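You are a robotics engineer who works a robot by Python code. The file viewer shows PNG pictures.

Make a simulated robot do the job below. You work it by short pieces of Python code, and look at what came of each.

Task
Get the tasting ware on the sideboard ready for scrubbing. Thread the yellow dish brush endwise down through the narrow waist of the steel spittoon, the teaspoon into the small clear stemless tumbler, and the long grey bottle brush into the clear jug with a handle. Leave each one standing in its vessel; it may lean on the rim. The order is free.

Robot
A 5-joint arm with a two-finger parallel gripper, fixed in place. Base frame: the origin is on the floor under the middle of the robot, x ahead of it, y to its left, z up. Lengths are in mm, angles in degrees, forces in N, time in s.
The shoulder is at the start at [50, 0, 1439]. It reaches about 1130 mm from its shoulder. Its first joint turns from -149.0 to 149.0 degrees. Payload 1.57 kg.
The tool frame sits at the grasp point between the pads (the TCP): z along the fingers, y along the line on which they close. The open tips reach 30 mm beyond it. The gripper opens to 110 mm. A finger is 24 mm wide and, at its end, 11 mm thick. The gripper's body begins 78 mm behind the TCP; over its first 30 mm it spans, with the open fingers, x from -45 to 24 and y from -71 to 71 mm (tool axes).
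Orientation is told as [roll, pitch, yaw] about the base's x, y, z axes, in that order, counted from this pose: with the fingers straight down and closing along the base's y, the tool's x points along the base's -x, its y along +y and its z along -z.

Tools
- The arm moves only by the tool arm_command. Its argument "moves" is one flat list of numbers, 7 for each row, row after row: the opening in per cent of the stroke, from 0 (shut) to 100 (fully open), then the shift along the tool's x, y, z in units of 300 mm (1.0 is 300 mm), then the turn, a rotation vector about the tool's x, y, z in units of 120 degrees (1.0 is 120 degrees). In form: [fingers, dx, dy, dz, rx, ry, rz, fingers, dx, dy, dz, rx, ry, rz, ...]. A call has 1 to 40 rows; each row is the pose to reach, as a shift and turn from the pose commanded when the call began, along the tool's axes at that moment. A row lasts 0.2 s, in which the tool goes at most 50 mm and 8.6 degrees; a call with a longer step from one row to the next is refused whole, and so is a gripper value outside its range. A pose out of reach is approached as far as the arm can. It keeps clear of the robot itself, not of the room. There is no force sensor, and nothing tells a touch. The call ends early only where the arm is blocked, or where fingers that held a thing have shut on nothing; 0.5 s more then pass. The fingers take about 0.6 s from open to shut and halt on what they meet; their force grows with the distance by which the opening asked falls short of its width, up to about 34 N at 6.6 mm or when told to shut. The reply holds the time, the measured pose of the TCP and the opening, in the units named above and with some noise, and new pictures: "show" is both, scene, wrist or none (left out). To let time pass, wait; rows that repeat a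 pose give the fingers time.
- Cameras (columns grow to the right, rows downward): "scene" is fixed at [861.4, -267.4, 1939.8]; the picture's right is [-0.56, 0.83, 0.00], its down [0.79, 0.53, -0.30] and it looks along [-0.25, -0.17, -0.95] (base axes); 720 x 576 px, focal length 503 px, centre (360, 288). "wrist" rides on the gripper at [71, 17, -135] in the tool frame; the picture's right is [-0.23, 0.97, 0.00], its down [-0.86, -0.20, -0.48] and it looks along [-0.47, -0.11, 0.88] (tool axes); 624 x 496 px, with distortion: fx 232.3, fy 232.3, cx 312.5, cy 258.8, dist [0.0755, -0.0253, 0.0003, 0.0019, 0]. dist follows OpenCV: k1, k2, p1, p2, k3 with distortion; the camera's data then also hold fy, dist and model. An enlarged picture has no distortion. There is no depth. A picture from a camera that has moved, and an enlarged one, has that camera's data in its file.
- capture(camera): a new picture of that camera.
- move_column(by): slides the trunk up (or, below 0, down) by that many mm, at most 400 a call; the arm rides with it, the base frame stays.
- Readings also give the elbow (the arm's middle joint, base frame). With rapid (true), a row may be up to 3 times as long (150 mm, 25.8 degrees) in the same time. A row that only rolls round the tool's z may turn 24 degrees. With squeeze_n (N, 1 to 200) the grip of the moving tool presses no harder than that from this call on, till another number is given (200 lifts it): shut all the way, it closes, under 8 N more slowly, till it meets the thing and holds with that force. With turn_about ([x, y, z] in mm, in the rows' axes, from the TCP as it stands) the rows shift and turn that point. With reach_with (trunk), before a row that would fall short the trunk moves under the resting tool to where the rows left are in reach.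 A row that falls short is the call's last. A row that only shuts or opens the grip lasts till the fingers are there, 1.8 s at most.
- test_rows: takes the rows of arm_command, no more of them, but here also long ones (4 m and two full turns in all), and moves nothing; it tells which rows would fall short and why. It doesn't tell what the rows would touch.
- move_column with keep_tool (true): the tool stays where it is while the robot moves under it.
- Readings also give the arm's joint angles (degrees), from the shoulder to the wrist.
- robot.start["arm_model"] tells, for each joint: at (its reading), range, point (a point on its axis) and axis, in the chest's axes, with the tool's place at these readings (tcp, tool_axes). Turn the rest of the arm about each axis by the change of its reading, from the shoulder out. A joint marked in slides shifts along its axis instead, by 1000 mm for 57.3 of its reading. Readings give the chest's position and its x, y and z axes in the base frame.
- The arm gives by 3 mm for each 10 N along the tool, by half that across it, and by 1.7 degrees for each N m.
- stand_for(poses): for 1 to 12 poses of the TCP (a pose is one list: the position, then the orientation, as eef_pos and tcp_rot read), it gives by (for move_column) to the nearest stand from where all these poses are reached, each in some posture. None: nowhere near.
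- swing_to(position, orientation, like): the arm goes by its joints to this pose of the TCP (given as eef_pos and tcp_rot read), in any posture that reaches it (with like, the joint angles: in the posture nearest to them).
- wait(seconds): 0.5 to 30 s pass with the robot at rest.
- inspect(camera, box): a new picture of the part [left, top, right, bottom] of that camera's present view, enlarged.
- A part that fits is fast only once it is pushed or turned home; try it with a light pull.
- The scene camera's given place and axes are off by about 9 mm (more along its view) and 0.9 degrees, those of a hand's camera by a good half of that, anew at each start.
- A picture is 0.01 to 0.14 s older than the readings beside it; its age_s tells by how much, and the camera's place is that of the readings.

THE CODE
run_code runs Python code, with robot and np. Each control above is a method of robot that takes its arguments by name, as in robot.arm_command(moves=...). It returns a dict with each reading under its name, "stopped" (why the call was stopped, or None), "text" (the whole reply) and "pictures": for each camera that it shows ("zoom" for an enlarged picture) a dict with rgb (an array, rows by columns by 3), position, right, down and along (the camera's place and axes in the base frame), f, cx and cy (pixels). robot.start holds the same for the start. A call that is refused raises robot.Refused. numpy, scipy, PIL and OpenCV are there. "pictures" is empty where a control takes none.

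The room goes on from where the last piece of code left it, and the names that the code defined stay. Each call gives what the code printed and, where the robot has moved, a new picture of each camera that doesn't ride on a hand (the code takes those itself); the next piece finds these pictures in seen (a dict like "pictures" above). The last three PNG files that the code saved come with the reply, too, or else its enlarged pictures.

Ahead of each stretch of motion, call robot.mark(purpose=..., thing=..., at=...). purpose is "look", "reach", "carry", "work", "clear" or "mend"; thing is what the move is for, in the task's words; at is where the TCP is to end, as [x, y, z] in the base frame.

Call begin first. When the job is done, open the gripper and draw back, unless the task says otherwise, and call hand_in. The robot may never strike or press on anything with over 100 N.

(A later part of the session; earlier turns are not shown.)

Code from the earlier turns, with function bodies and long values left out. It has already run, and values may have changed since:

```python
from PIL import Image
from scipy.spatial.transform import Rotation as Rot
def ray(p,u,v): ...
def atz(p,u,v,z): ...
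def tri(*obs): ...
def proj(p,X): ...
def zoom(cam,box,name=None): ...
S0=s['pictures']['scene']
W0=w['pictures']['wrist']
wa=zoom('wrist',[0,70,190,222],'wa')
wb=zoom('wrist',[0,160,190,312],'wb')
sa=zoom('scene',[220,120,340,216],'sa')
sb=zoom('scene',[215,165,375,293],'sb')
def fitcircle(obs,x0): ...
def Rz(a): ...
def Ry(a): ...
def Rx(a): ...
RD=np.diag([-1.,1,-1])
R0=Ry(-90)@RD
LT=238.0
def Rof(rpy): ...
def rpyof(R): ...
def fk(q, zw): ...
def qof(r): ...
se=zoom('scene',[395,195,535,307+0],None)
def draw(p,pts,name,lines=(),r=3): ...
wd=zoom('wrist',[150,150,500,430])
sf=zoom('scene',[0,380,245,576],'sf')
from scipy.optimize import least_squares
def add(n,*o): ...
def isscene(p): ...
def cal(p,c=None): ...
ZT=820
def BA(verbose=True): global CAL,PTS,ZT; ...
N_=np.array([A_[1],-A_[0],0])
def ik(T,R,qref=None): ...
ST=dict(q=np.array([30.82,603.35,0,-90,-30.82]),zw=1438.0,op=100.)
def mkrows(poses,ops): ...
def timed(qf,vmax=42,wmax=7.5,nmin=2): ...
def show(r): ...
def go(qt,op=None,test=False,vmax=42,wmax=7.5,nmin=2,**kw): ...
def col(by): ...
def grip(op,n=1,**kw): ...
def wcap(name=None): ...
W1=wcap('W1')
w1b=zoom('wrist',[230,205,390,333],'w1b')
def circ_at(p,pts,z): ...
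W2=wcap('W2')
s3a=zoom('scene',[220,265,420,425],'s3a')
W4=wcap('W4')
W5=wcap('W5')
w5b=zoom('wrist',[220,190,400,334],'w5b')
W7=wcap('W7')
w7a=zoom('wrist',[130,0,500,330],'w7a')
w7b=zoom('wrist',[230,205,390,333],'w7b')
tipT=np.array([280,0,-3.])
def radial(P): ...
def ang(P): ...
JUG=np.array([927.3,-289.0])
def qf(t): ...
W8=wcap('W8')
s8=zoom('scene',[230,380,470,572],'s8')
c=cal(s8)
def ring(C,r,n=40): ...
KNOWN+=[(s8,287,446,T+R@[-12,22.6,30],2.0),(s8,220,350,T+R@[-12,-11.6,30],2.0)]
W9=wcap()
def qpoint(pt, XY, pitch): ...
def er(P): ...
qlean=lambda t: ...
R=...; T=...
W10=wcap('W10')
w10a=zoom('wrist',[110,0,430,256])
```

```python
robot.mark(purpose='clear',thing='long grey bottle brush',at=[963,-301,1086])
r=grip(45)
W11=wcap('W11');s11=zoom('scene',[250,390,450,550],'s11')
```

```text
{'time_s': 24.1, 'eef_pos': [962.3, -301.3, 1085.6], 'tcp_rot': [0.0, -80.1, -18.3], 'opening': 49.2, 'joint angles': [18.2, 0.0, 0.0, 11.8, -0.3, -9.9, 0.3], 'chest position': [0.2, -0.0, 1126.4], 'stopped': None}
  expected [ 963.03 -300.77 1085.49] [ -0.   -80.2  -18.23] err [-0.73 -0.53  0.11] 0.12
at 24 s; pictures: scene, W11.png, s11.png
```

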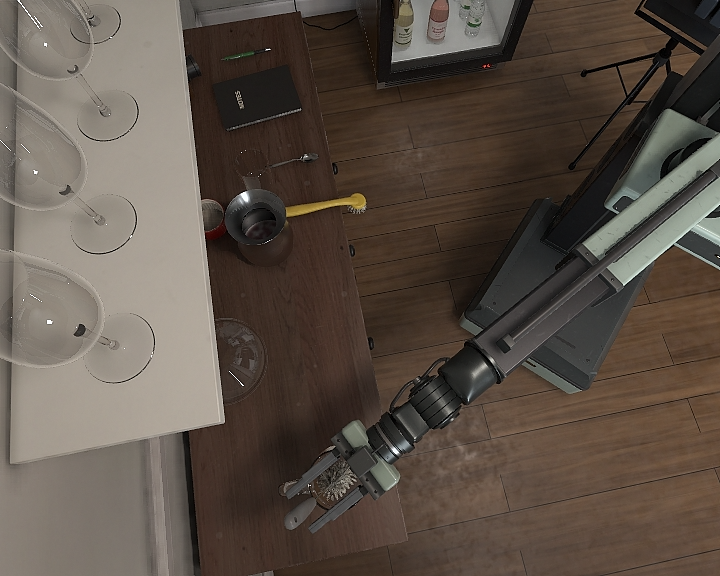

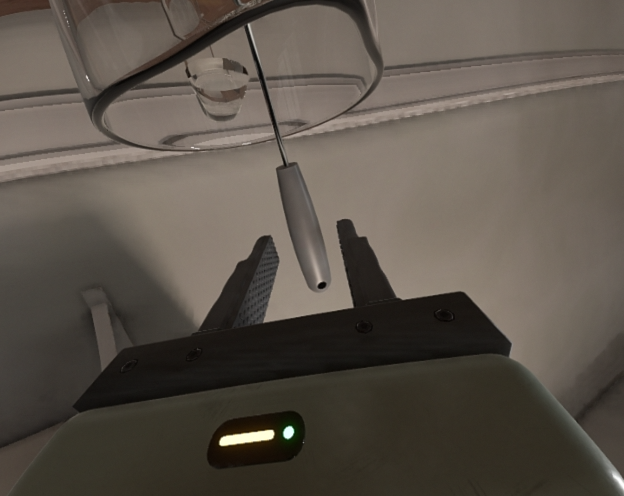

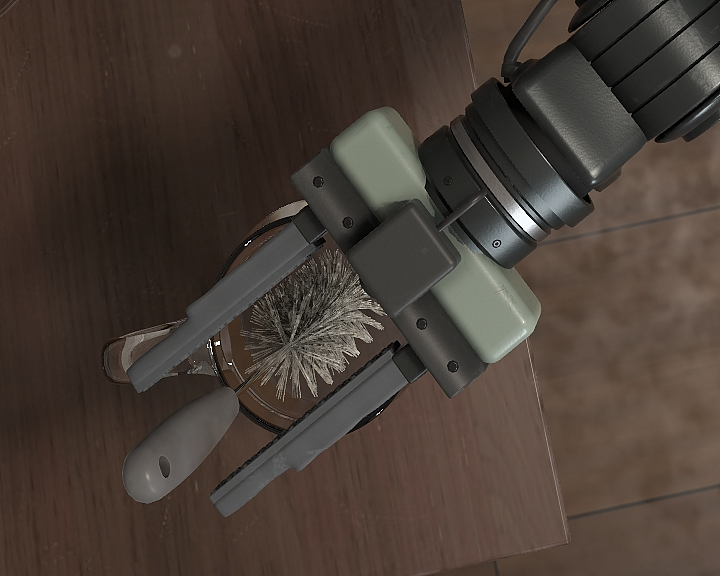

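```python
add('Tcorner',(S0,408,540),(w7b,564,381));add('T5',(w7a,320,194))
BA()
W12=wcap('W12')
sa2=zoom('scene',[220,120,340,216],'sa2');sb2=zoom('scene',[215,165,375,293],'sb2')
print('spit rim',fitcircle([(cal(sb),[(45,240),(188,108),(322,220),(170,360),(90,147),(280,140),(280,315),(80,325)]),(cal(wb),[(139,240),(205,178),(300,197),(365,243),(398,325),(315,389),(220,357),(165,305),(160,195),(380,370)])],[550,-750,1000,60]))
print('spit waist',fitcircle([(cal(sb),[(121,275),(205,198),(276,262),(190,336),(148,220),(255,215),(250,315),(140,315)]),(cal(wb),[(258,232),(270,265),(310,300),(360,317),(385,310),(275,207)])],[590,-750,900,35]))
print('tumbler rim',fitcircle([(cal(sa),[(90,262),(195,173),(290,255),(185,346),(120,202),(265,200),(262,318),(115,322)]),(cal(wa),[(117,420),(100,385),(55,342),(68,459),(105,450)])],[450,-850,920,35]))
print('head',tri((cal(sb),645,160),(cal(wa),418,96)))
print('hole',atz(cal(wa),330,420,ZT+14))
for u,v in ((325,190),(325,234),(400,177),(400,222),(500,161),(500,192),(570,150),(570,180),(640,158)): print((u,v),atz(cal(sb),u,v,ZT+10))
```

```text
cal [-9.51 -0.76 13.14  0.44 -0.27  0.34  4.48 -3.16  0.79 -0.29 -0.12 -0.31] ZT 795.9 +- 2.3 cost 25.5 140
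sp_tip [ 331.9 -769.4  816.7] [2.8 2.9 4.6] [3.2, 3.6]
sp_neck [ 363.4 -803.4  811.8] [2.4 2.6 3.5] [0.2, 0.4]
sp_end [ 429.3 -871.   798.3] [2.4 2.6 3.6] [0.4, 0.7]
T1 [ 404.1 -756.2  795.9] [2.  1.9 2.3] [0.4, 1.3]
T2 [ 340.4 -859.5  795.9] [2.4 2.2 2.3] [0.6, 1.0]
T3 [ 359.1 -874.2  795.9] [2.4 2.2 2.3] [0.4, 0.6]
Tknot [ 502.3 -582.1  795.9] [1.5 1.4 2.3] [0.1, 0.3]
bb_hole [ 818.1 -343.4  812.6] [1.  0.9 3.3] [0.7, 1.1, 0.6]
bb_neck [ 748.6 -413.7  816.4] [1.1 1.  3.5] [0.6, 0.8, 1.0]
bb_br [ 679.7 -479.9  823.5] [1.2 1.2 3.5] [0.1, 0.7, 0.4]
bb_tip [ 596.4 -561.5  836.1] [1.5 1.6 3.7] [1.2, 3.1]
T4 [ 594.9 -510.9  795.9] [1.4 1.3 2.3] [0.7, 1.6]
T5 [ 771.4 -469.7  795.9] [1.  0.9 2.3] [0.3, 1.3, 1.9, 3.1, 0.9, 0.7, 2.4]
T6 [ 860.5 -451.7  795.9] [1.1 0.9 2.3] [0.3, 0.5, 1.8, 3.4, 1.3]
b2_neck [ 800.8 -477.7  813.9] [1.1 0.9 2.6] [0.2, 3.0, 0.9, 1.9]
b2_br [ 744.5 -556.5  822.8] [1.4 1.5 2.8] [0.1, 0.0]
b2_hole [ 857.1 -396.   812.8] [1.1 1.  2.4] [0.5, 0.7, 1.0]
Tcorner [ 954.3 -106.1  795.9] [1.5 1.7 2.3] [0.6, 0.4]
known [array([ 2., -0.]), array([ 4.9, -0.3]), array([-1. ,  0.9]), array([2.8, 3.9]), array([-7.1, -1. ]), array([ 4.8, -1.1]), array([6.5, 8.9]), array([-4.2, -1.5]), array([-1.7, -1.9]), array([1.6, 1.6])]
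spit rim (array([ 592.4, -737.5,  945.3,   66.5]), array([-0.6,  0.2,  0.1, -0.3, -0.3, -0.6, -1.4, -0.2,  0.1, -1. ,  1.1,  3. , -0.9,  0.3,  1.6,  0.4, -0.9, -0.6]))
spit waist (array([ 592. , -738.1,  904.3,   38.1]), array([ 0.7,  0.1, -0.1, -1.3, -0.3,  0.7, -1.2, -0.5,  0.9, -0.5, -2. ,  1.5,  2.2, -0.2]))
tumbler rim (array([ 471.5, -856.9,  888.4,   39.2]), array([ 0.2,  0.1,  0.2, -0.5,  0.3, -0.4,  0.7,  0. ,  1. , -0.3, -0.5, -0.3, -0.5]))
head (array([ 372.9, -620.3,  795. ]), [0.1, 0.1])
hole [ 526.73 -776.98  809.91]
(325, 190) [ 490.35 -753.28  805.91]
(325, 234) [ 511.82 -737.43  805.91]
(400, 177) [ 461.03 -723.59  805.91]
(400, 222) [ 483.21 -707.56  805.91]
(500, 161) [ 422.43 -683.38  805.91]
(500, 192) [ 437.96 -672.48  805.91]
(570, 150) [ 395.42 -655.05  805.91]
(570, 180) [ 410.6  -644.62  805.91]
(640, 158) [ 378.06 -620.1   805.91]
at 24 s; pictures: W12.png, sa2.png, sb2.png
```

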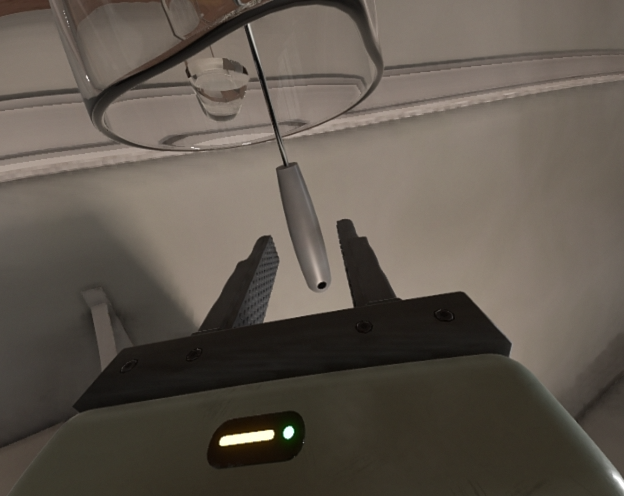

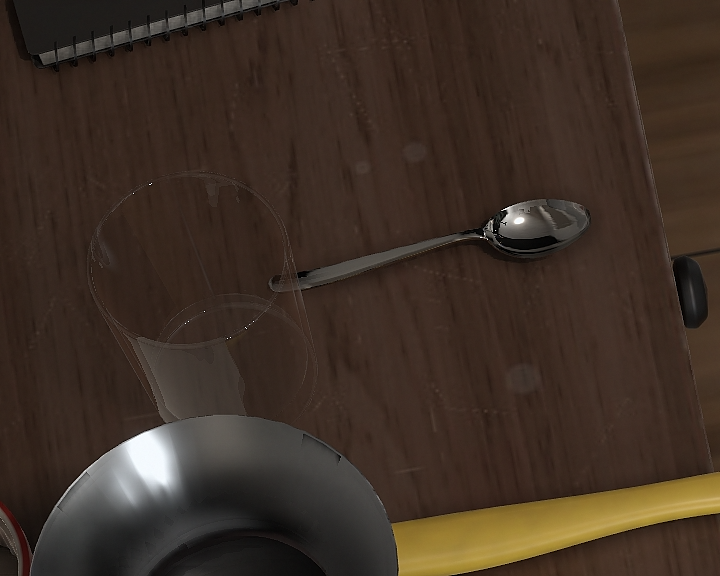

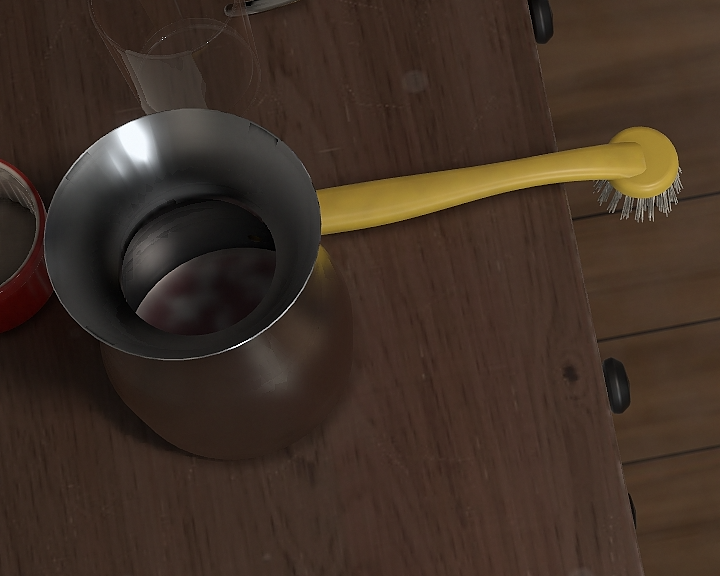

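```python
def ontool(p,u,v,T,R,axis,val):
    o,d=ray(p,u,v);o=R.T@(o-T);d=R.T@d;return o+d*(val-o[axis])/d[axis]
T8,R8=fk([18.23,664.25,0,5.2,0],1369)
c=cal(s8)
for n,(u,v,x) in dict(railL=(403,38,-20),railR=(619,307,-20),railLb=(447,0,-20),railRb=(659,270,-20),greenR=(668,263,-18),greenRb=(714,215,-18),box1=(493,112,-45),box2=(558,190,-45),box3=(637,124,-45),box4=(575,46,-45),fbase_in=(503,222,-12),fbase_out=(530,258,-12),fstep=(385,378,-10),ftip=(287,446,-12),fcar=(552,240,-12)).items():
    print(n,ontool(c,u,v,T8,R8,0,x))
T1,R1=fk([26.86,828.97,0,-90,-71.86],1308);c=cal(w1b)
for u,v in((133,122),(168,215),(150,290),(100,450),(60,300),(0,420)): print('finger face',ontool(c,u,v,T1,R1,1,-30))
T2,R2=fk([26.86,828.97,0,-90,-71.86],1128);c=cal(s3a)
for u,v in((424,230),(468,238),(412,262)): print('camera',ontool(c,u,v,T2,R2,2,-140))
T0,R00=fk([30.82,603.35,0,-90,-30.82],1438);c=cal(se)
for u,v in((245,58),(150,200),(530,420),(612,275)): print('green top',ontool(c,u,v,T0,R00,2,-125))
c=cal(W1)
for u,v in((122,348),(462,291),(75,408),(512,345)): print('rail',ontool(c,u,v,T1,R1,2,-78),ontool(c,u,v,T1,R1,0,22))
```

```text
railL [-20.   -54.02 -76.77]
railR [-20.    56.61 -79.08]
railLb [-20.   -55.01 -96.94]
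railRb [-20.    56.25 -96.96]
greenR [ -18.     56.72 -101.18]
greenRb [ -18.     55.01 -123.54]
box1 [-45.   -15.77 -81.2 ]
box2 [-45.    15.41 -82.32]
box3 [ -45.     15.58 -115.8 ]
box4 [ -45.    -15.59 -115.98]
fbase_in [-12.    13.56 -66.98]
fbase_out [-12.    27.84 -66.87]
fstep [-10.    27.04  -6.58]
ftip [-12.    23.32  29.88]
fcar [-12.    28.03 -76.33]
finger face [ 15.13 -30.    24.19]
finger face [ -6.15 -30.    25.36]
finger face [ -7.95 -30.     0.9 ]
finger face [ -7.74 -30.   -39.42]
finger face [ 13.02 -30.   -32.21]
finger face [ 13.83 -30.   -56.93]
camera [  97.37   12.16 -140.  ]
camera [  88.95   33.29 -140.  ]
camera [  82.27    3.24 -140.  ]
green top [  21.01  -53.18 -125.  ]
green top [ -26.59  -52.61 -125.  ]
green top [ -24.99   56.04 -125.  ]
green top [  20.16   54.36 -125.  ]
rail [ 24.23 -55.93 -78.  ] [ 22.   -59.44 -75.42]
rail [ 23.37  53.08 -78.  ] [ 22.    53.98 -76.44]
rail [ -1.42 -93.05 -78.  ] [ 22.   -57.21 -95.69]
rail [ -2.08  69.35 -78.  ] [ 22.    53.71 -96.03]
at 24 s; pictures: none, as the robot has not moved
```

```python
def boxpts(x,y,z,st=5):
    g=[np.linspace(a,b,max(2,int(abs(b-a)/st)+2)) for a,b in(x,y,z)]
    P=np.stack(np.meshgrid(*g,indexing='ij'),-1);m=np.zeros(P.shape[:3],bool)
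    m[[0,-1]]=1;m[:,[0,-1]]=1;m[:,:,[0,-1]]=1
    return P[m]
def hand(w):
    h=w/2;F=[]
    for sg in(-1,1): F+=[boxpts((-12,12),(sg*h,sg*(h+12)),(-6,30),3),boxpts((-12.5,12.5),(sg*h,sg*(h+17)),(-90,-6),3)]
    return dict(fing=np.vstack(F),body=np.vstack([boxpts((-25,25),(-58,58),(-128,-77)),boxpts((-46,-25),(-16,16),(-117,-80)),boxpts((-40,40),(-40,40),(-200,-128),8),boxpts((-50,50),(-50,50),(-288,-200),10)]),cam=boxpts((25,100),(-3,38),(-165,-115)))
SPIT=np.array([592.3,-737.8]);TUMB=np.array([471.5,-856.9])
def seg_d(P,C,prof):
    q=np.c_[np.hypot(P[:,0]-C[0],P[:,1]-C[1]),P[:,2]];best=1e9
    for a,b in zip(prof[:-1],prof[1:]):
        a=np.array(a,float);b=np.array(b,float);t=np.clip((q-a)@(b-a)/((b-a)@(b-a)),0,1)
        best=min(best,np.linalg.norm(q-a-t[:,None]*(b-a),axis=1).min())
    return best
def obst():
    return dict(jug=(JUG,[(62,796),(62,1014),(0,1014)]),spit=(SPIT,[(0,799),(55,799),(68,825),(66,850),(42,888),(37,902),(42,917),(67,946)]),tumb=(TUMB,[(0,805),(33,805),(39,889)]),dec=([879,-642],[(100,796),(100,850),(50,900),(50,1040),(0,1040)]))
def clear(qs,zw,w,extra=None):
    H=hand(w)
    if extra: H.update(extra)
    out={}
    zs=np.broadcast_to(zw,len(qs))
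    for q,z in zip(qs,zs):
        T,R=fk(q,z)
        for hn,P in H.items():
            P=T+P@R.T
            ds={on:seg_d(P,C,pr) for on,(C,pr) in obst().items()}
            n=P@N_;ds['table']=np.min(np.where(n>748,P[:,2]-ZT,np.hypot(748-n,np.maximum(P[:,2]-ZT,0))))
            ds['shelf']=np.min(np.hypot(np.maximum(960-n,0),np.maximum(1305-P[:,2],0)))
            for on,d in ds.items(): out[hn,on]=min(out.get((hn,on),1e9),d)
    return {a+'/'+b:round(float(v),1) for (a,b),v in out.items() if v<70}
def ss(t,a,b): x=np.clip((t-a)/(b-a),0,1);return x*x*(3-2*x)
def Rgrasp(yaw,tilt): return Rz(yaw)@Ry(-tilt)@RD   # tilt>0: fingers point outward (toward tool -x)
e=PTS['sp_end'];n_=atz(cal(sa),484,233,ZT+11);d=(e-n_)[:2];d/=np.linalg.norm(d);spyaw=np.degrees(np.arctan2(d[1],d[0]));print(spyaw)
Gs=e[:2]-42*d
R=Rgrasp(spyaw,3);qg,zg=ik(np.array([*Gs,ZT+2])-30*R[:,2],R);print(qg,zg,clear([qg],zg,24))
qpre,_=ik(np.array([*(Gs-30*d),ZT+2])-30*R[:,2],R);print(qpre)
qa=ST['q'].copy()
def qf(t):
    q=qa.copy()
    q[0]+=(qpre[0]-qa[0])*ss(t,0.08,1.0)
    q[2:]+=(qpre[2:]-qa[2:])*ss(t,0.15,1.0)
    r0=qa[1]+268*np.cos(np.radians(qa[3]));r1=qpre[1]+268*np.cos(np.radians(qpre[3]))
    rt=r0+(800-r0)*ss(t,0,.35)+(r1-800)*ss(t,.68,1)
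    q[1]=rt-268*np.cos(np.radians(q[3]));return q
for t in np.linspace(0,1,11): print(qf(t),fk(qf(t),ST['zw'])[0])
print(clear([qf(t) for t in np.linspace(0,1,50)],ST['zw'],50))
go(qf,test=True,vmax=47)
```

```text
-43.76247226286124
[ 67.85 898.56   1.23 -87.26 -24.12] 1065.5446889562465 {'fing/tumb': 17.0, 'fing/table': 1.4, 'body/tumb': 17.6}
[ 68.65 871.25   1.26 -87.28 -24.92]
[ 18.23 726.76   0.    -9.8    0.  ] [ 963.03 -300.77 1085.49]
[ 18.3  688.93   0.    -9.8    0.  ] [ 926.73 -290.01 1085.49]
[ 20.58 611.67   0.01 -10.57  -0.25] [ 841.65 -297.28 1082.33]
[ 25.5  553.2    0.1  -16.19  -2.05] [ 755.64 -336.49 1059.65]
[ 32.29 559.05   0.26 -25.96  -5.2 ] [ 703.74 -412.55 1021.8 ]
[ 40.16 589.94   0.47 -38.39  -9.2 ] [ 644.17 -499.89  978.2 ]
[ 48.35 634.83   0.69 -51.95 -13.56] [ 571.07 -582.45  938.59]
[ 56.07 688.26   0.9  -65.14 -17.8 ] [ 492.89 -652.17  910.08]
[ 62.54 763.68   1.09 -76.43 -21.43] [ 431.78 -725.19  894.69]
[ 67.   837.95   1.22 -84.31 -23.97] [ 391.3  -791.06  889.22]
[ 68.65 871.25   1.26 -87.28 -24.92] [ 376.13 -820.1   888.33]
{'fing/jug': 47.4, 'fing/spit': 43.4, 'fing/tumb': 43.3, 'fing/table': 61.5, 'body/jug': 60.0, 'body/spit': 64.3, 'cam/jug': 29.1}
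21 rows: every row is in reach
at 24 s; pictures: scene
```

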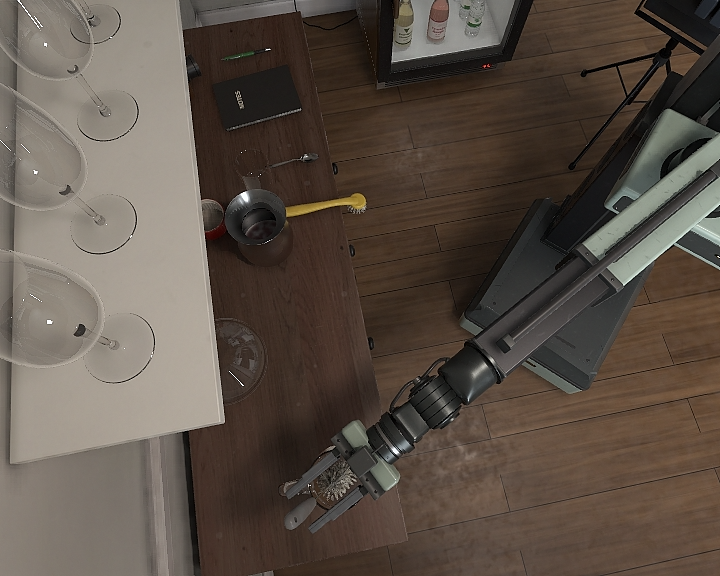

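```python
def go(qt,op=None,test=False,vmax=42,wmax=7.5,nmin=2,opfrom=0,**kw):
    q0=ST['q'].copy()
    qf=qt if callable(qt) else (lambda t:q0+(np.array(qt)-q0)*t)
    Q=timed(qf,vmax,wmax,nmin);op=ST['op'] if op is None else op
    m=mkrows([fk(q,ST['zw']) for q in Q],[op if i>=opfrom else ST['op'] for i in range(len(Q))])
    t=robot.test_rows(moves=m)['text'];print(len(Q),'rows:',t)
    if test or 'every row' not in t: return None
    r=robot.arm_command(moves=m,**kw);ST['q']=Q[-1];ST['op']=op;show(r);return r
robot.mark(purpose='reach',thing='teaspoon',at=[398,-841,828])
r=go(qf,op=25,opfrom=8,vmax=47)
W13=wcap('W13');w13a=zoom('wrist',[190,120,420,330],'w13a');w13b=zoom('wrist',[360,0,624,330],'w13b')
for n in ('sp_tip','sp_neck','sp_end','T1','T2','T3'): print(n,proj(cal(w13a),PTS[n]))
```

```text
21 rows: every row is in reach
{'time_s': 28.9, 'eef_pos': [374.9, -820.9, 888.5], 'tcp_rot': [0.0, -3.3, -43.8], 'opening': 27.5, 'joint angles': [68.8, 0.0, 0.0, 20.0, 1.4, -87.0, -25.0], 'chest position': [0.1, -0.0, 1126.4], 'stopped': None}
  expected [ 376.13 -820.1   888.33] [  0.    -3.   -43.76] err [-1.23 -0.8   0.17] 0.3
sp_tip [[292.45  38.99]]
sp_neck [[317.43 174.88]]
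sp_end [[357.   356.84]]
T1 [[474.13 117.79]]
T2 [[202.25 243.02]]
T3 [[224.99 289.31]]
at 29 s; pictures: scene, W13.png, w13a.png, w13b.png
```

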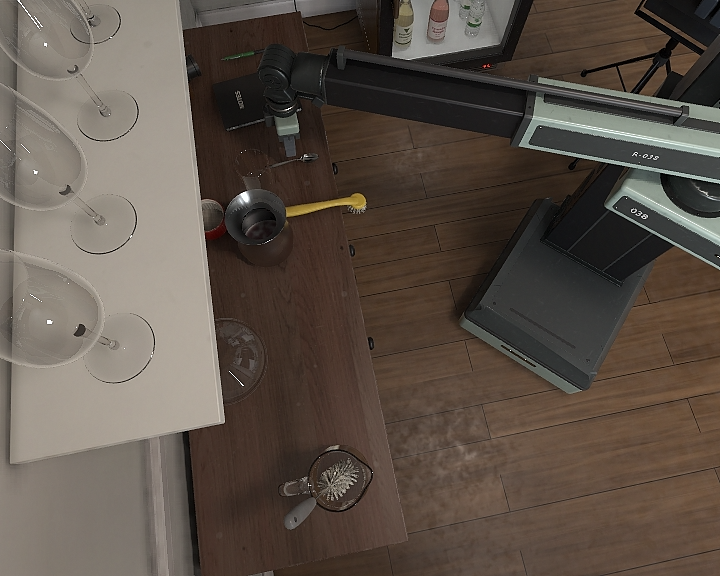

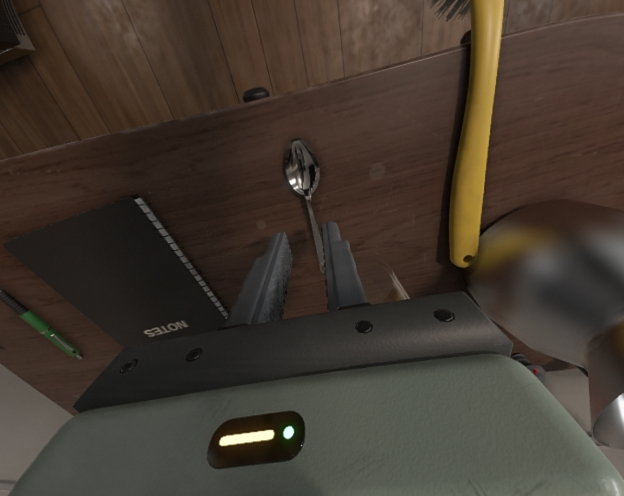

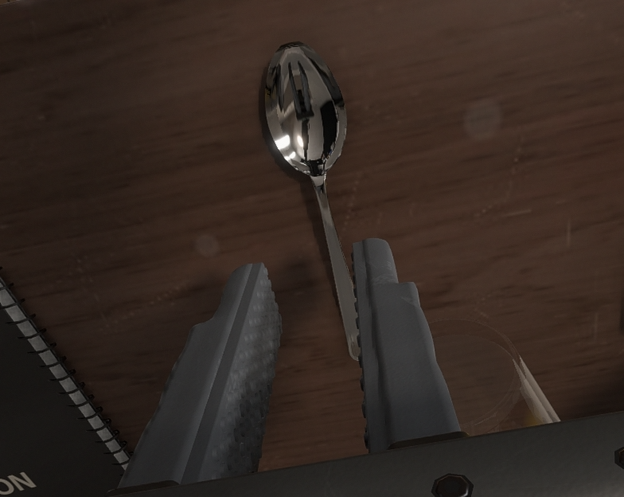

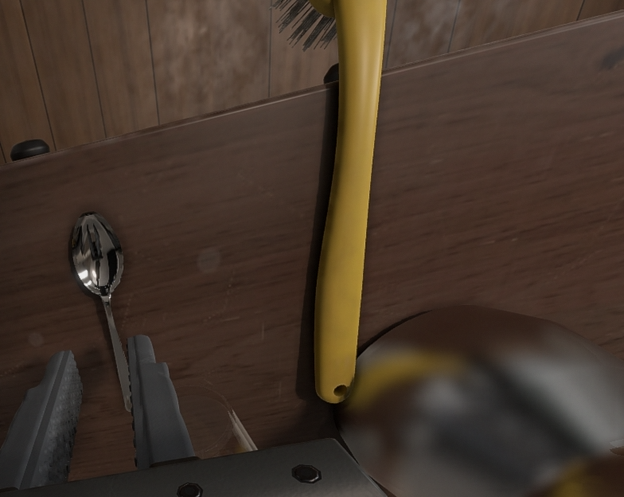

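```python
add('T1',(w13a,482,118));add('T2',(w13a,206,246));add('sp_neck',(w13a,318,180));add('sp_tip',(w13a,291,42));add('sp_end',(w13a,358,361));add('Tknot',(w13b,612,60))
add('db_hole',(wa,330,420),(w13b,340,390))
BA()
w13c=zoom('wrist',[270,180,380,285],'w13c')
s13=zoom('scene',[225,100,345,196],'s13')
w13d=zoom('wrist',[0,150,260,380],'w13d')
```

```text
cal [-9.14  0.24 13.96  0.49 -0.33  0.25  4.39 -3.27  1.09 -0.34 -0.13 -0.45] ZT 797.7 +- 2.1 cost 31.5 156
sp_tip [ 332.1 -771.   815.1] [0.7 0.9 3.1] [3.4, 4.1, 0.7]
sp_neck [ 364.4 -804.9  811.6] [0.8 1.  2.5] [1.0, 0.7, 1.1]
sp_end [ 430.6 -871.8  799. ] [0.9 1.1 2.5] [0.7, 0.9, 1.4]
T1 [ 405.7 -755.5  797.8] [0.8 0.8 2.1] [2.0, 1.3, 1.8]
T2 [ 342.3 -859.5  797.7] [0.8 0.9 2.1] [0.6, 0.9, 0.2]
T3 [ 361.  -874.2  797.7] [1.  1.  2.1] [0.3, 0.7]
Tknot [ 503.7 -582.3  797.8] [0.7 0.6 2.1] [0.4, 0.9, 0.9]
bb_hole [ 818.3 -343.7  813.3] [0.8 0.8 3.2] [0.7, 1.0, 0.6]
bb_neck [ 749.1 -413.9  817.1] [0.7 0.8 3.4] [0.4, 0.8, 0.7]
bb_br [ 680.5 -480.1  823.9] [0.7 0.9 3.4] [0.4, 0.9, 0.7]
bb_tip [ 597.2 -561.8  836.8] [1.  1.3 3.6] [1.2, 3.0]
T4 [ 595.8 -511.1  797.7] [0.8 0.8 2.1] [0.5, 1.2]
T5 [ 771.7 -469.8  797.7] [0.6 0.6 2.1] [0.5, 1.3, 1.2, 4.0, 0.7, 1.4, 1.9]
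T6 [ 860.4 -451.6  797.7] [0.8 0.8 2.1] [0.3, 0.7, 1.4, 3.6, 2.2]
b2_neck [ 801.1 -477.7  814. ] [0.7 0.7 2.4] [0.4, 3.3, 0.9, 2.0]
b2_br [ 745.2 -556.7  822.4] [0.8 1.3 2.7] [0.4, 0.2]
b2_hole [ 857.2 -396.1  812.8] [0.8 0.8 2.2] [0.3, 0.6, 0.8]
Tcorner [ 953.8 -107.3  797.7] [1.4 1.5 2.1] [0.4, 0.3]
db_hole [ 527.7 -768.7  820.7] [1.2 1.  2.4] [0.7, 0.4]
known [array([ 2.1, -0.6]), array([ 5. , -0.7]), array([-0.2,  0.9]), array([4.6, 3. ]), array([-5.1, -1.2]), array([ 5.4, -2. ]), array([6.9, 8.3]), array([-3. , -1.8]), array([-2.7, -2.6]), array([0.6, 0.6])]
at 29 s; pictures: w13c.png, s13.png, w13d.png
```

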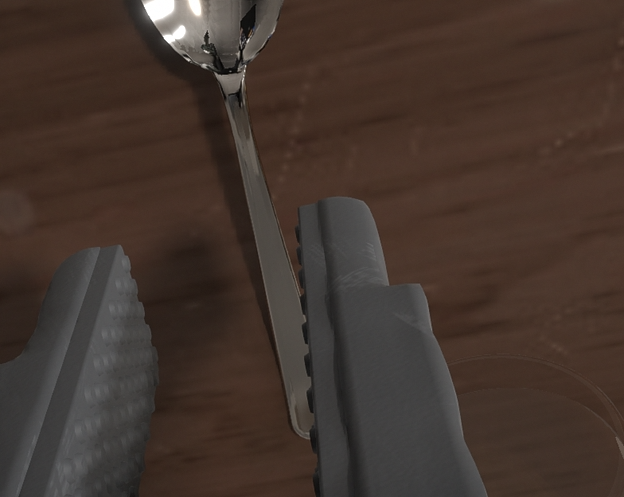

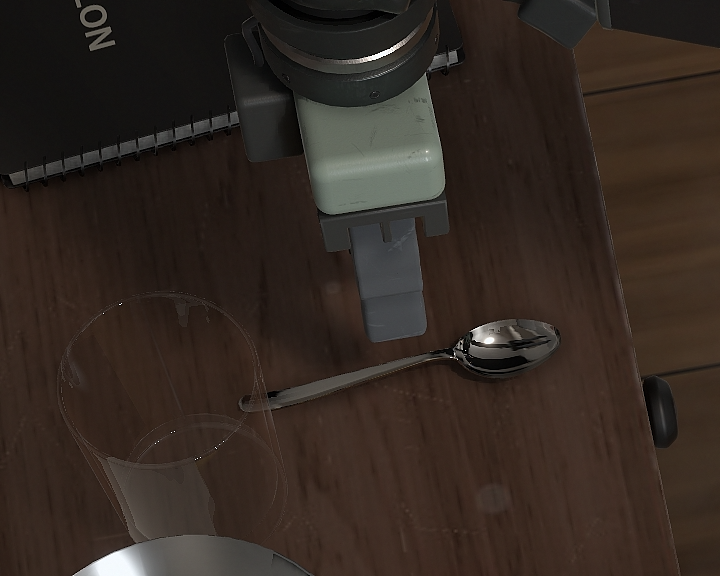

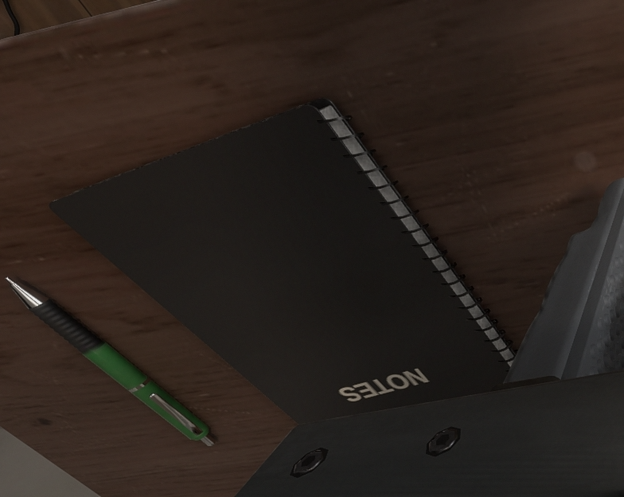

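```python
# camera-frame triangulation of the finger corners using the known openings
Wm=dict(position=np.array([71.,17,-135]))
A0=np.stack([W0['right'],W0['down'],W0['along']],1)
Rt=Rof([0,0,0]);Am=Rt.T@A0;print(Am.T, Rt.T@(W0['position']-np.array([568.3,-309.2,1200.5])))
for p,q,zw in ((W1,[26.86,828.97,0,-90,-71.86],1308),(W2,[26.86,828.97,0,-90,-71.86],1128),(W4,[29.12,892.41,0,-90,-83.92],1128),(W5,[29.12,892.41,0,-90,-83.92],1069),(W7,[29.12,892.41,0,-90,-83.92],1369),(W8,[18.23,664.25,0,5.2,0],1369),(W10,[18.23,726.76,0,-9.8,0],1126),(W13,ST['q'],1126)):
    T,R=fk(q,zw);A=np.stack([p['right'],p['down'],p['along']],1)
    print(R.T@(p['position']-T),Rot.from_matrix(R.T@A@Am.T).as_rotvec(degrees=True))
def toolcam(p):
    q=dict(p);q['position']=np.array([71.5,16.8,-136.]);q['right'],q['down'],q['along']=Am.T;return q
FO=[(wd,110.2,(150,166),(411,110)),(w1b,60.2,(133,122),(443,57)),(w5b,60.2,(153,160),(430,100)),(w13c,27.5,(121,246),(299,207))]
def res(x):
    r=[]
    for p,w_,L,Rr in FO:
        c=cal(toolcam(p))
        r+=list(proj(c,[x[0]+x[4]*-w_/2,x[3]-(w_/2+x[1]),x[2]])[0]-L)+list(proj(c,[x[0]+x[4]*w_/2,x[3]+(w_/2+x[1]),x[2]])[0]-Rr)
    return r
o=least_squares(res,[12,0,30,0,0]);print(o.x,o.fun,np.sqrt(np.diag(np.linalg.inv(o.jac.T@o.jac))))
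T,R=fk(ST['q'],ST['zw'])
for u,v in((372,342),(425,334)): print(ontool(cal(s13),u,v,np.array(r['eef_pos']),R,1,24.7))
```

```text
[[-0.23  0.97  0.  ]
 [-0.86 -0.2  -0.48]
 [-0.47 -0.11  0.88]] [  71.8   16.7 -136.1]
[  71.56   15.75 -136.3 ] [-0.1   0.22  0.06]
[  70.78   17.09 -137.8 ] [-0.04  0.16 -0.09]
[  72.52   16.9  -137.5 ] [-0.    0.03  0.12]
[  72.16   16.91 -136.2 ] [0.03 0.1  0.24]
[  72.29   17.79 -136.7 ] [ 0.03 -0.07  0.26]
[  69.38   14.57 -137.61] [-0.05  0.07 -0.08]
[  69.79   16.34 -136.19] [ 0.03 -0.02  0.08]
[  72.9    15.08 -136.98] [-0.06 -0.27  0.  ]
[11.58  0.85 31.41 -0.61  0.  ] [-0.87  0.37 -0.28  0.36  0.56  0.32  0.67 -1.07  0.36  0.15 -0.6   1.06 -0.42 -0.68  0.04  0.14] [0.41 0.18 1.09 0.16 0.  ]
[-10.92  24.7   27.71]
[10.76 24.7  28.06]
at 29 s; pictures: none, as the robot has not moved
```

```python
tr_s=[(90,262),(195,173),(290,255),(185,346),(120,202),(265,200),(262,318),(115,322)]
x,_=fitcircle([(cal(sa),tr_s),(cal(wa),[(117,420),(100,385),(55,342),(68,459),(105,450)])],[450,-850,920,35]);print(x);TUMB=x[:2]
print('base',circ_at(cal(w13c),[(455,364),(495,357),(540,365),(585,392),(620,435)],ZT+1))
e=PTS['sp_end'];d=(e-PTS['sp_tip'])[:2];d/=np.linalg.norm(d);spyaw=np.degrees(np.arctan2(d[1],d[0]));print(spyaw)
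Gs=e[:2]-40*d
R=Rgrasp(spyaw,2.5);qg,zg=ik(np.array([*Gs,ZT+2.6])-30*R[:,2],R);print(qg,zg,clear([qg]*5,np.linspace(zg,1126,5),27.5))
r=go(qg,vmax=25,nmin=3)
if r:
    W14=wcap();w14a=zoom('wrist',[190,120,420,330])
    r=col(-57)
    W15=wcap('W15');w15a=zoom('wrist',[190,120,420,330],'w15a');s15=zoom('scene',[225,100,345,196],'s15')
    for n in ('sp_tip','sp_neck','sp_end','T1','T2','T3'): print(n,proj(cal(w15a),PTS[n]))
```

```text
[ 473.  -856.9  889.5   39.1]
base [ 473.32 -860.89  798.73   36.7     0.46]
-45.641183474389166
[ 67.58 903.09   0.93 -87.68 -21.95] 1068.0723129729495 {'fing/tumb': 10.5, 'fing/table': 2.1, 'body/tumb': 19.3}
4 rows: would fall short: row 4 (row 4: joint 2 at its end (1 is at the shoulder); short by 7.0 mm and 0.0 degrees; no clear posture reaches the last pose from here; with reach_with the robot looks for a place from which the rows are in reach)
at 29 s; pictures: scene
```

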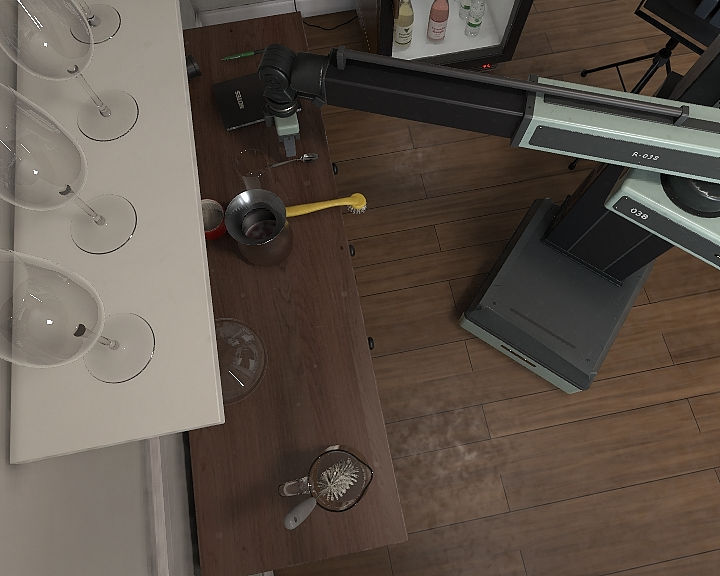

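```python
Gs=e[:2]-41.5*d
R=Rgrasp(spyaw,4.2);qg,zg=ik(np.array([*Gs,ZT+3.0])-30*R[:,2],R);print(qg,zg,clear([qg]*5,np.linspace(zg,1126,5),27.5))
r=go(qg,vmax=25,nmin=3)
if r:
    W14=wcap();w14a=zoom('wrist',[190,120,420,330])
    r=col(-57.5)
    W15=wcap('W15');w15a=zoom('wrist',[190,120,420,330],'w15a');s15=zoom('scene',[225,100,345,196],'s15')
    for n in ('sp_tip','sp_neck','sp_end','T1','T2','T3'): print(n,proj(cal(w15a),PTS[n]))
```

```text
[ 67.8  894.34   1.59 -86.11 -22.22] 1068.0076694851664 {'fing/tumb': 13.2, 'fing/table': 2.1, 'body/tumb': 20.8}
3 rows: every row is in reach
{'time_s': 29.8, 'eef_pos': [399.9, -840.7, 890.6], 'tcp_rot': [-0.1, -4.0, -45.6], 'opening': 27.5, 'joint angles': [67.7, 0.0, 0.0, 21.5, 1.3, -86.2, -22.3], 'chest position': [0.1, -0.0, 1126.4], 'stopped': None}
  expected [ 400.06 -840.52  888.64] [  0.    -4.2  -45.64] err [-0.16 -0.18  1.96] 0.23
{'time_s': 31.0, 'eef_pos': [399.6, -841.7, 831.2], 'tcp_rot': [-0.1, -4.1, -45.6], 'opening': 27.5, 'joint angles': [67.8, 0.0, 0.0, 21.5, 1.4, -86.1, -22.3], 'chest position': [-0.0, -0.2, 1070.1], 'stopped': None}
  expected [ 400.06 -840.52  831.14] [  0.    -4.2  -45.64] err [-0.46 -1.18  0.06] 0.15
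sp_tip [[205.16 -96.14]]
sp_neck [[267.25 128.86]]
sp_end [[343.67 379.74]]
T1 [[504.08  33.88]]
T2 [[124.76 233.88]]
T3 [[162.78 296.3 ]]
at 31 s; pictures: scene, W15.png, w15a.png, s15.png
```

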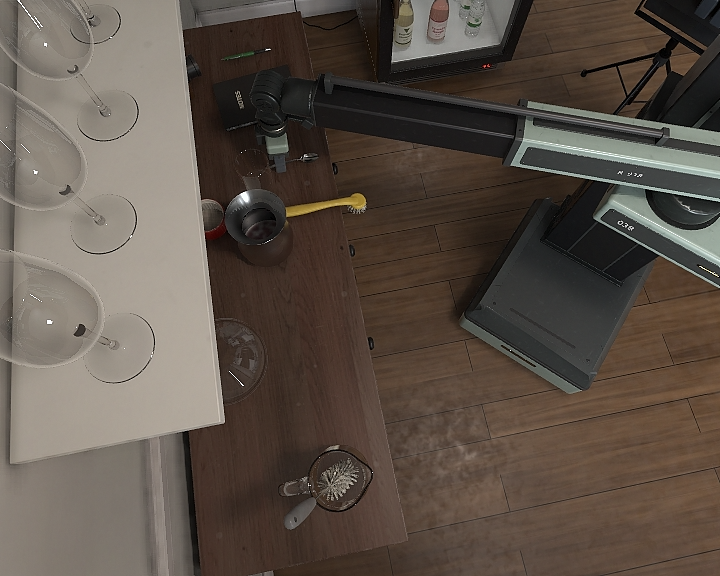

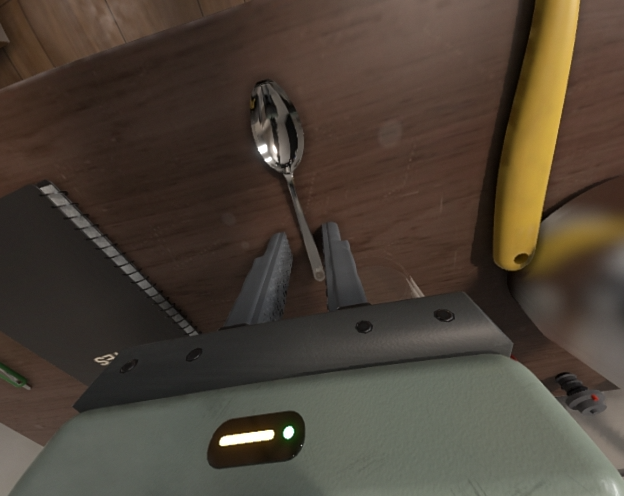

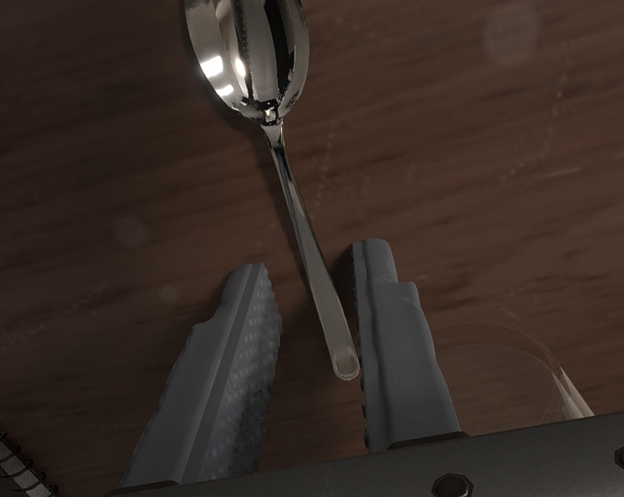

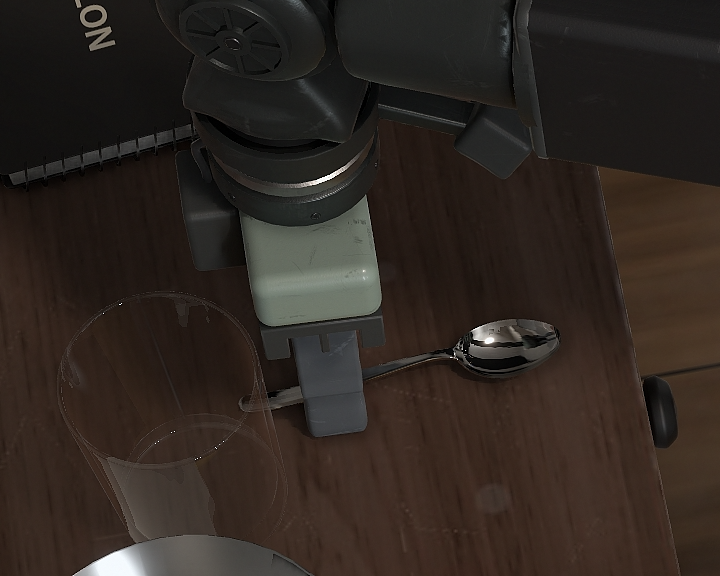

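```python
T,R=fk(ST['q'],ST['zw'])
w15b=zoom('wrist',[255,190,365,285],'w15b');w15c=zoom('wrist',[420,0,624,300],'w15c')
c=cal(toolcam(w15a))
print('wrist: handle y',[ontool(c,u,v,np.zeros(3),np.eye(3),2,z) for u,v,z in((272,126,19),(301,230,23),(314,268,25),(326,305,27),(348,380,32))])
print('wrist: finger corners',[ontool(c,u,v,np.zeros(3),np.eye(3),2,31) for u,v in((263,263),(353,243))])
print('scene: fingertip',[ontool(cal(s15),u,v,T,R,1,24.7) for u,v in((313,436),(364,431))])
print('scene: handle',[ontool(cal(s15),u,v,T,R,1,0) for u,v in((454,353),(410,361),(368,373),(298,394),(270,403),(240,405))])
add('T1',(w15a,511,31));add('T2',(w15a,130,232));add('T3',(w15a,167,294));add('sp_neck',(w15a,272,126));add('sp_end',(w15a,348,380))
BA(False);print([R.T@(PTS[n]-T) for n in('sp_tip','sp_neck','sp_end')])
```

```text
wrist: handle y [array([52.39,  0.49, 19.  ]), array([22.06,  0.4 , 23.  ]), array([ 8.76,  1.04, 25.  ]), array([-5.37,  1.54, 27.  ]), array([-38.7 ,   1.88,  32.  ])]
wrist: finger corners [array([ 11.52, -15.1 ,  31.  ]), array([11.85, 14.05, 31.  ])]
scene: fingertip [array([-11.82,  24.7 ,  26.24]), array([ 9.66, 24.7 , 27.22])]
scene: handle [array([52.07,  0.  , 15.2 ]), array([33.26,  0.  , 17.21]), array([15.06,  0.  , 22.39]), array([-15.5 ,   0.  ,  31.83]), array([-27.85,   0.  ,  36.09]), array([-40.47,   0.  ,  34.84])]
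cal [-9.43 -0.28 14.91  0.41 -0.32  0.17  4.04 -2.94  2.53 -0.28 -0.04 -0.49] ZT 796.2 +- 2.0 cost 39.6 166
[array([97.46, -0.34, 12.14]), array([51.11,  0.05, 17.82]), array([-42.05,   1.16,  36.53])]
at 31 s; pictures: w15b.png, w15c.png
```

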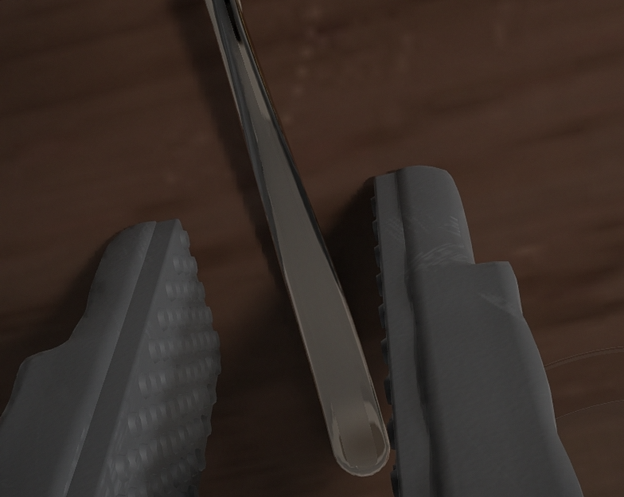

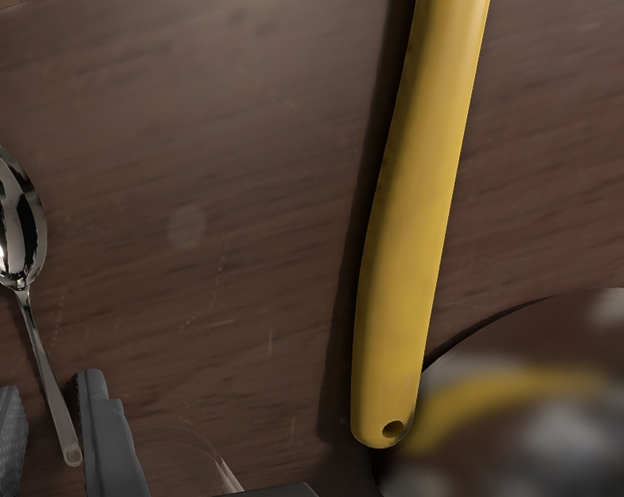

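```python
r=col(-3)
w16z=zoom('wrist',[255,190,365,285],'w16z')
r=grip(0,squeeze_n=20)
W16=wcap();w16b=zoom('wrist',[215,60,405,300],'w16b');s16=zoom('scene',[225,100,345,196],'s16')
```

```text
{'time_s': 31.6, 'eef_pos': [399.4, -840.6, 831.4], 'tcp_rot': [0.0, -4.3, -45.5], 'opening': 27.4, 'joint angles': [67.8, 0.0, 0.0, 21.5, 1.5, -86.1, -22.3], 'chest position': [-0.5, 0.9, 1065.9], 'stopped': None}
  expected [ 400.06 -840.52  828.14] [  0.    -4.2  -45.64] err [-0.66 -0.08  3.26] 0.17
{'time_s': 33.4, 'eef_pos': [399.1, -841.0, 831.0], 'tcp_rot': [-0.1, -4.2, -45.6], 'opening': 7.3, 'joint angles': [67.8, 0.0, 0.0, 21.5, 1.6, -86.2, -22.3], 'chest position': [-0.5, 1.2, 1065.6], 'stopped': None}
  expected [ 400.06 -840.52  828.14] [  0.    -4.2  -45.64] err [-0.96 -0.48  2.86] 0.11
at 33 s; pictures: scene, w16z.png, w16b.png, s16.png
```

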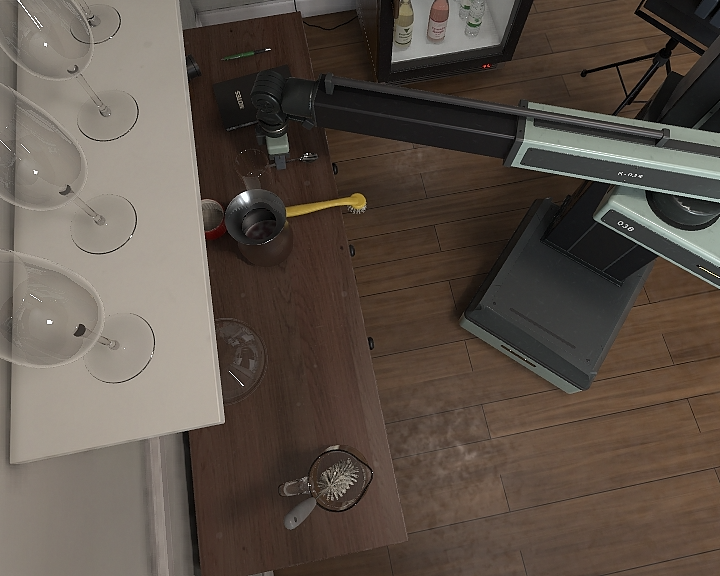

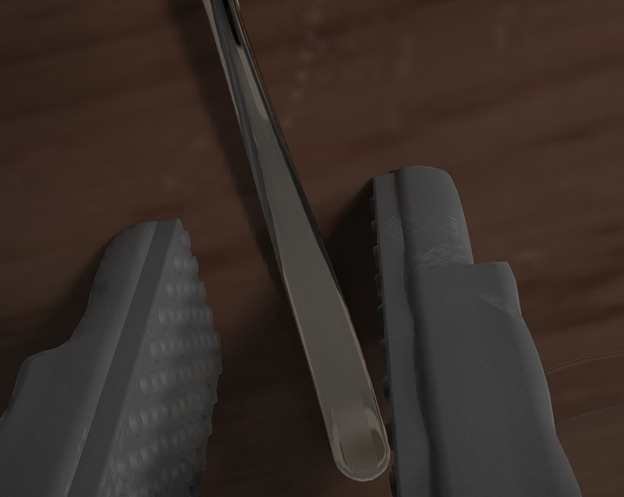

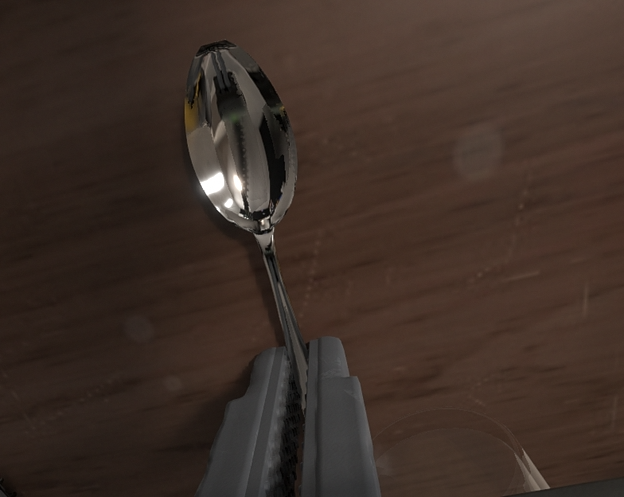

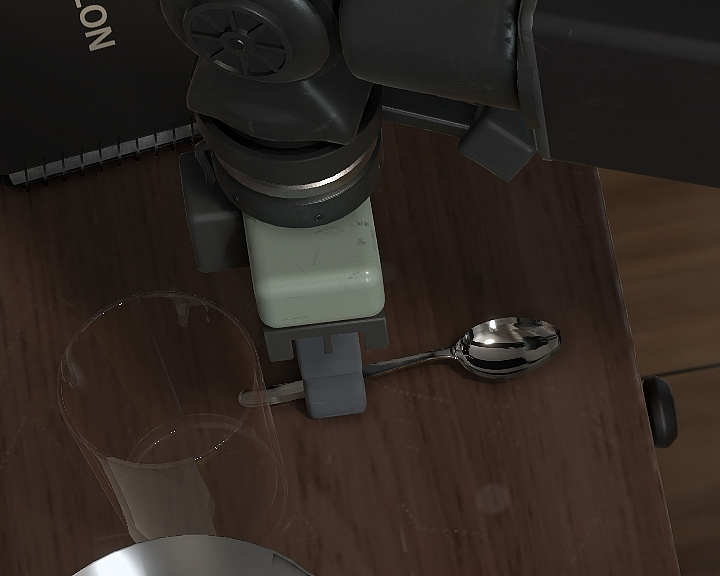

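```python
robot.mark(purpose='carry',thing='teaspoon',at=[470,-855,908])
r=col(52)
W17=wcap();w17b=zoom('wrist',[215,60,405,300],'w17b');s17=zoom('scene',[225,100,345,196],'s17')
```

```text
{'time_s': 34.6, 'eef_pos': [400.0, -842.2, 880.7], 'tcp_rot': [-0.1, -4.2, -45.6], 'opening': 6.8, 'joint angles': [67.8, 0.0, 0.0, 21.5, 1.6, -86.1, -22.3], 'chest position': [0.6, 0.5, 1117.1], 'stopped': None}
  expected [ 400.06 -840.52  880.14] [  0.    -4.2  -45.64] err [-0.06 -1.68  0.56] 0.11
at 35 s; pictures: scene, w17b.png, s17.png
```

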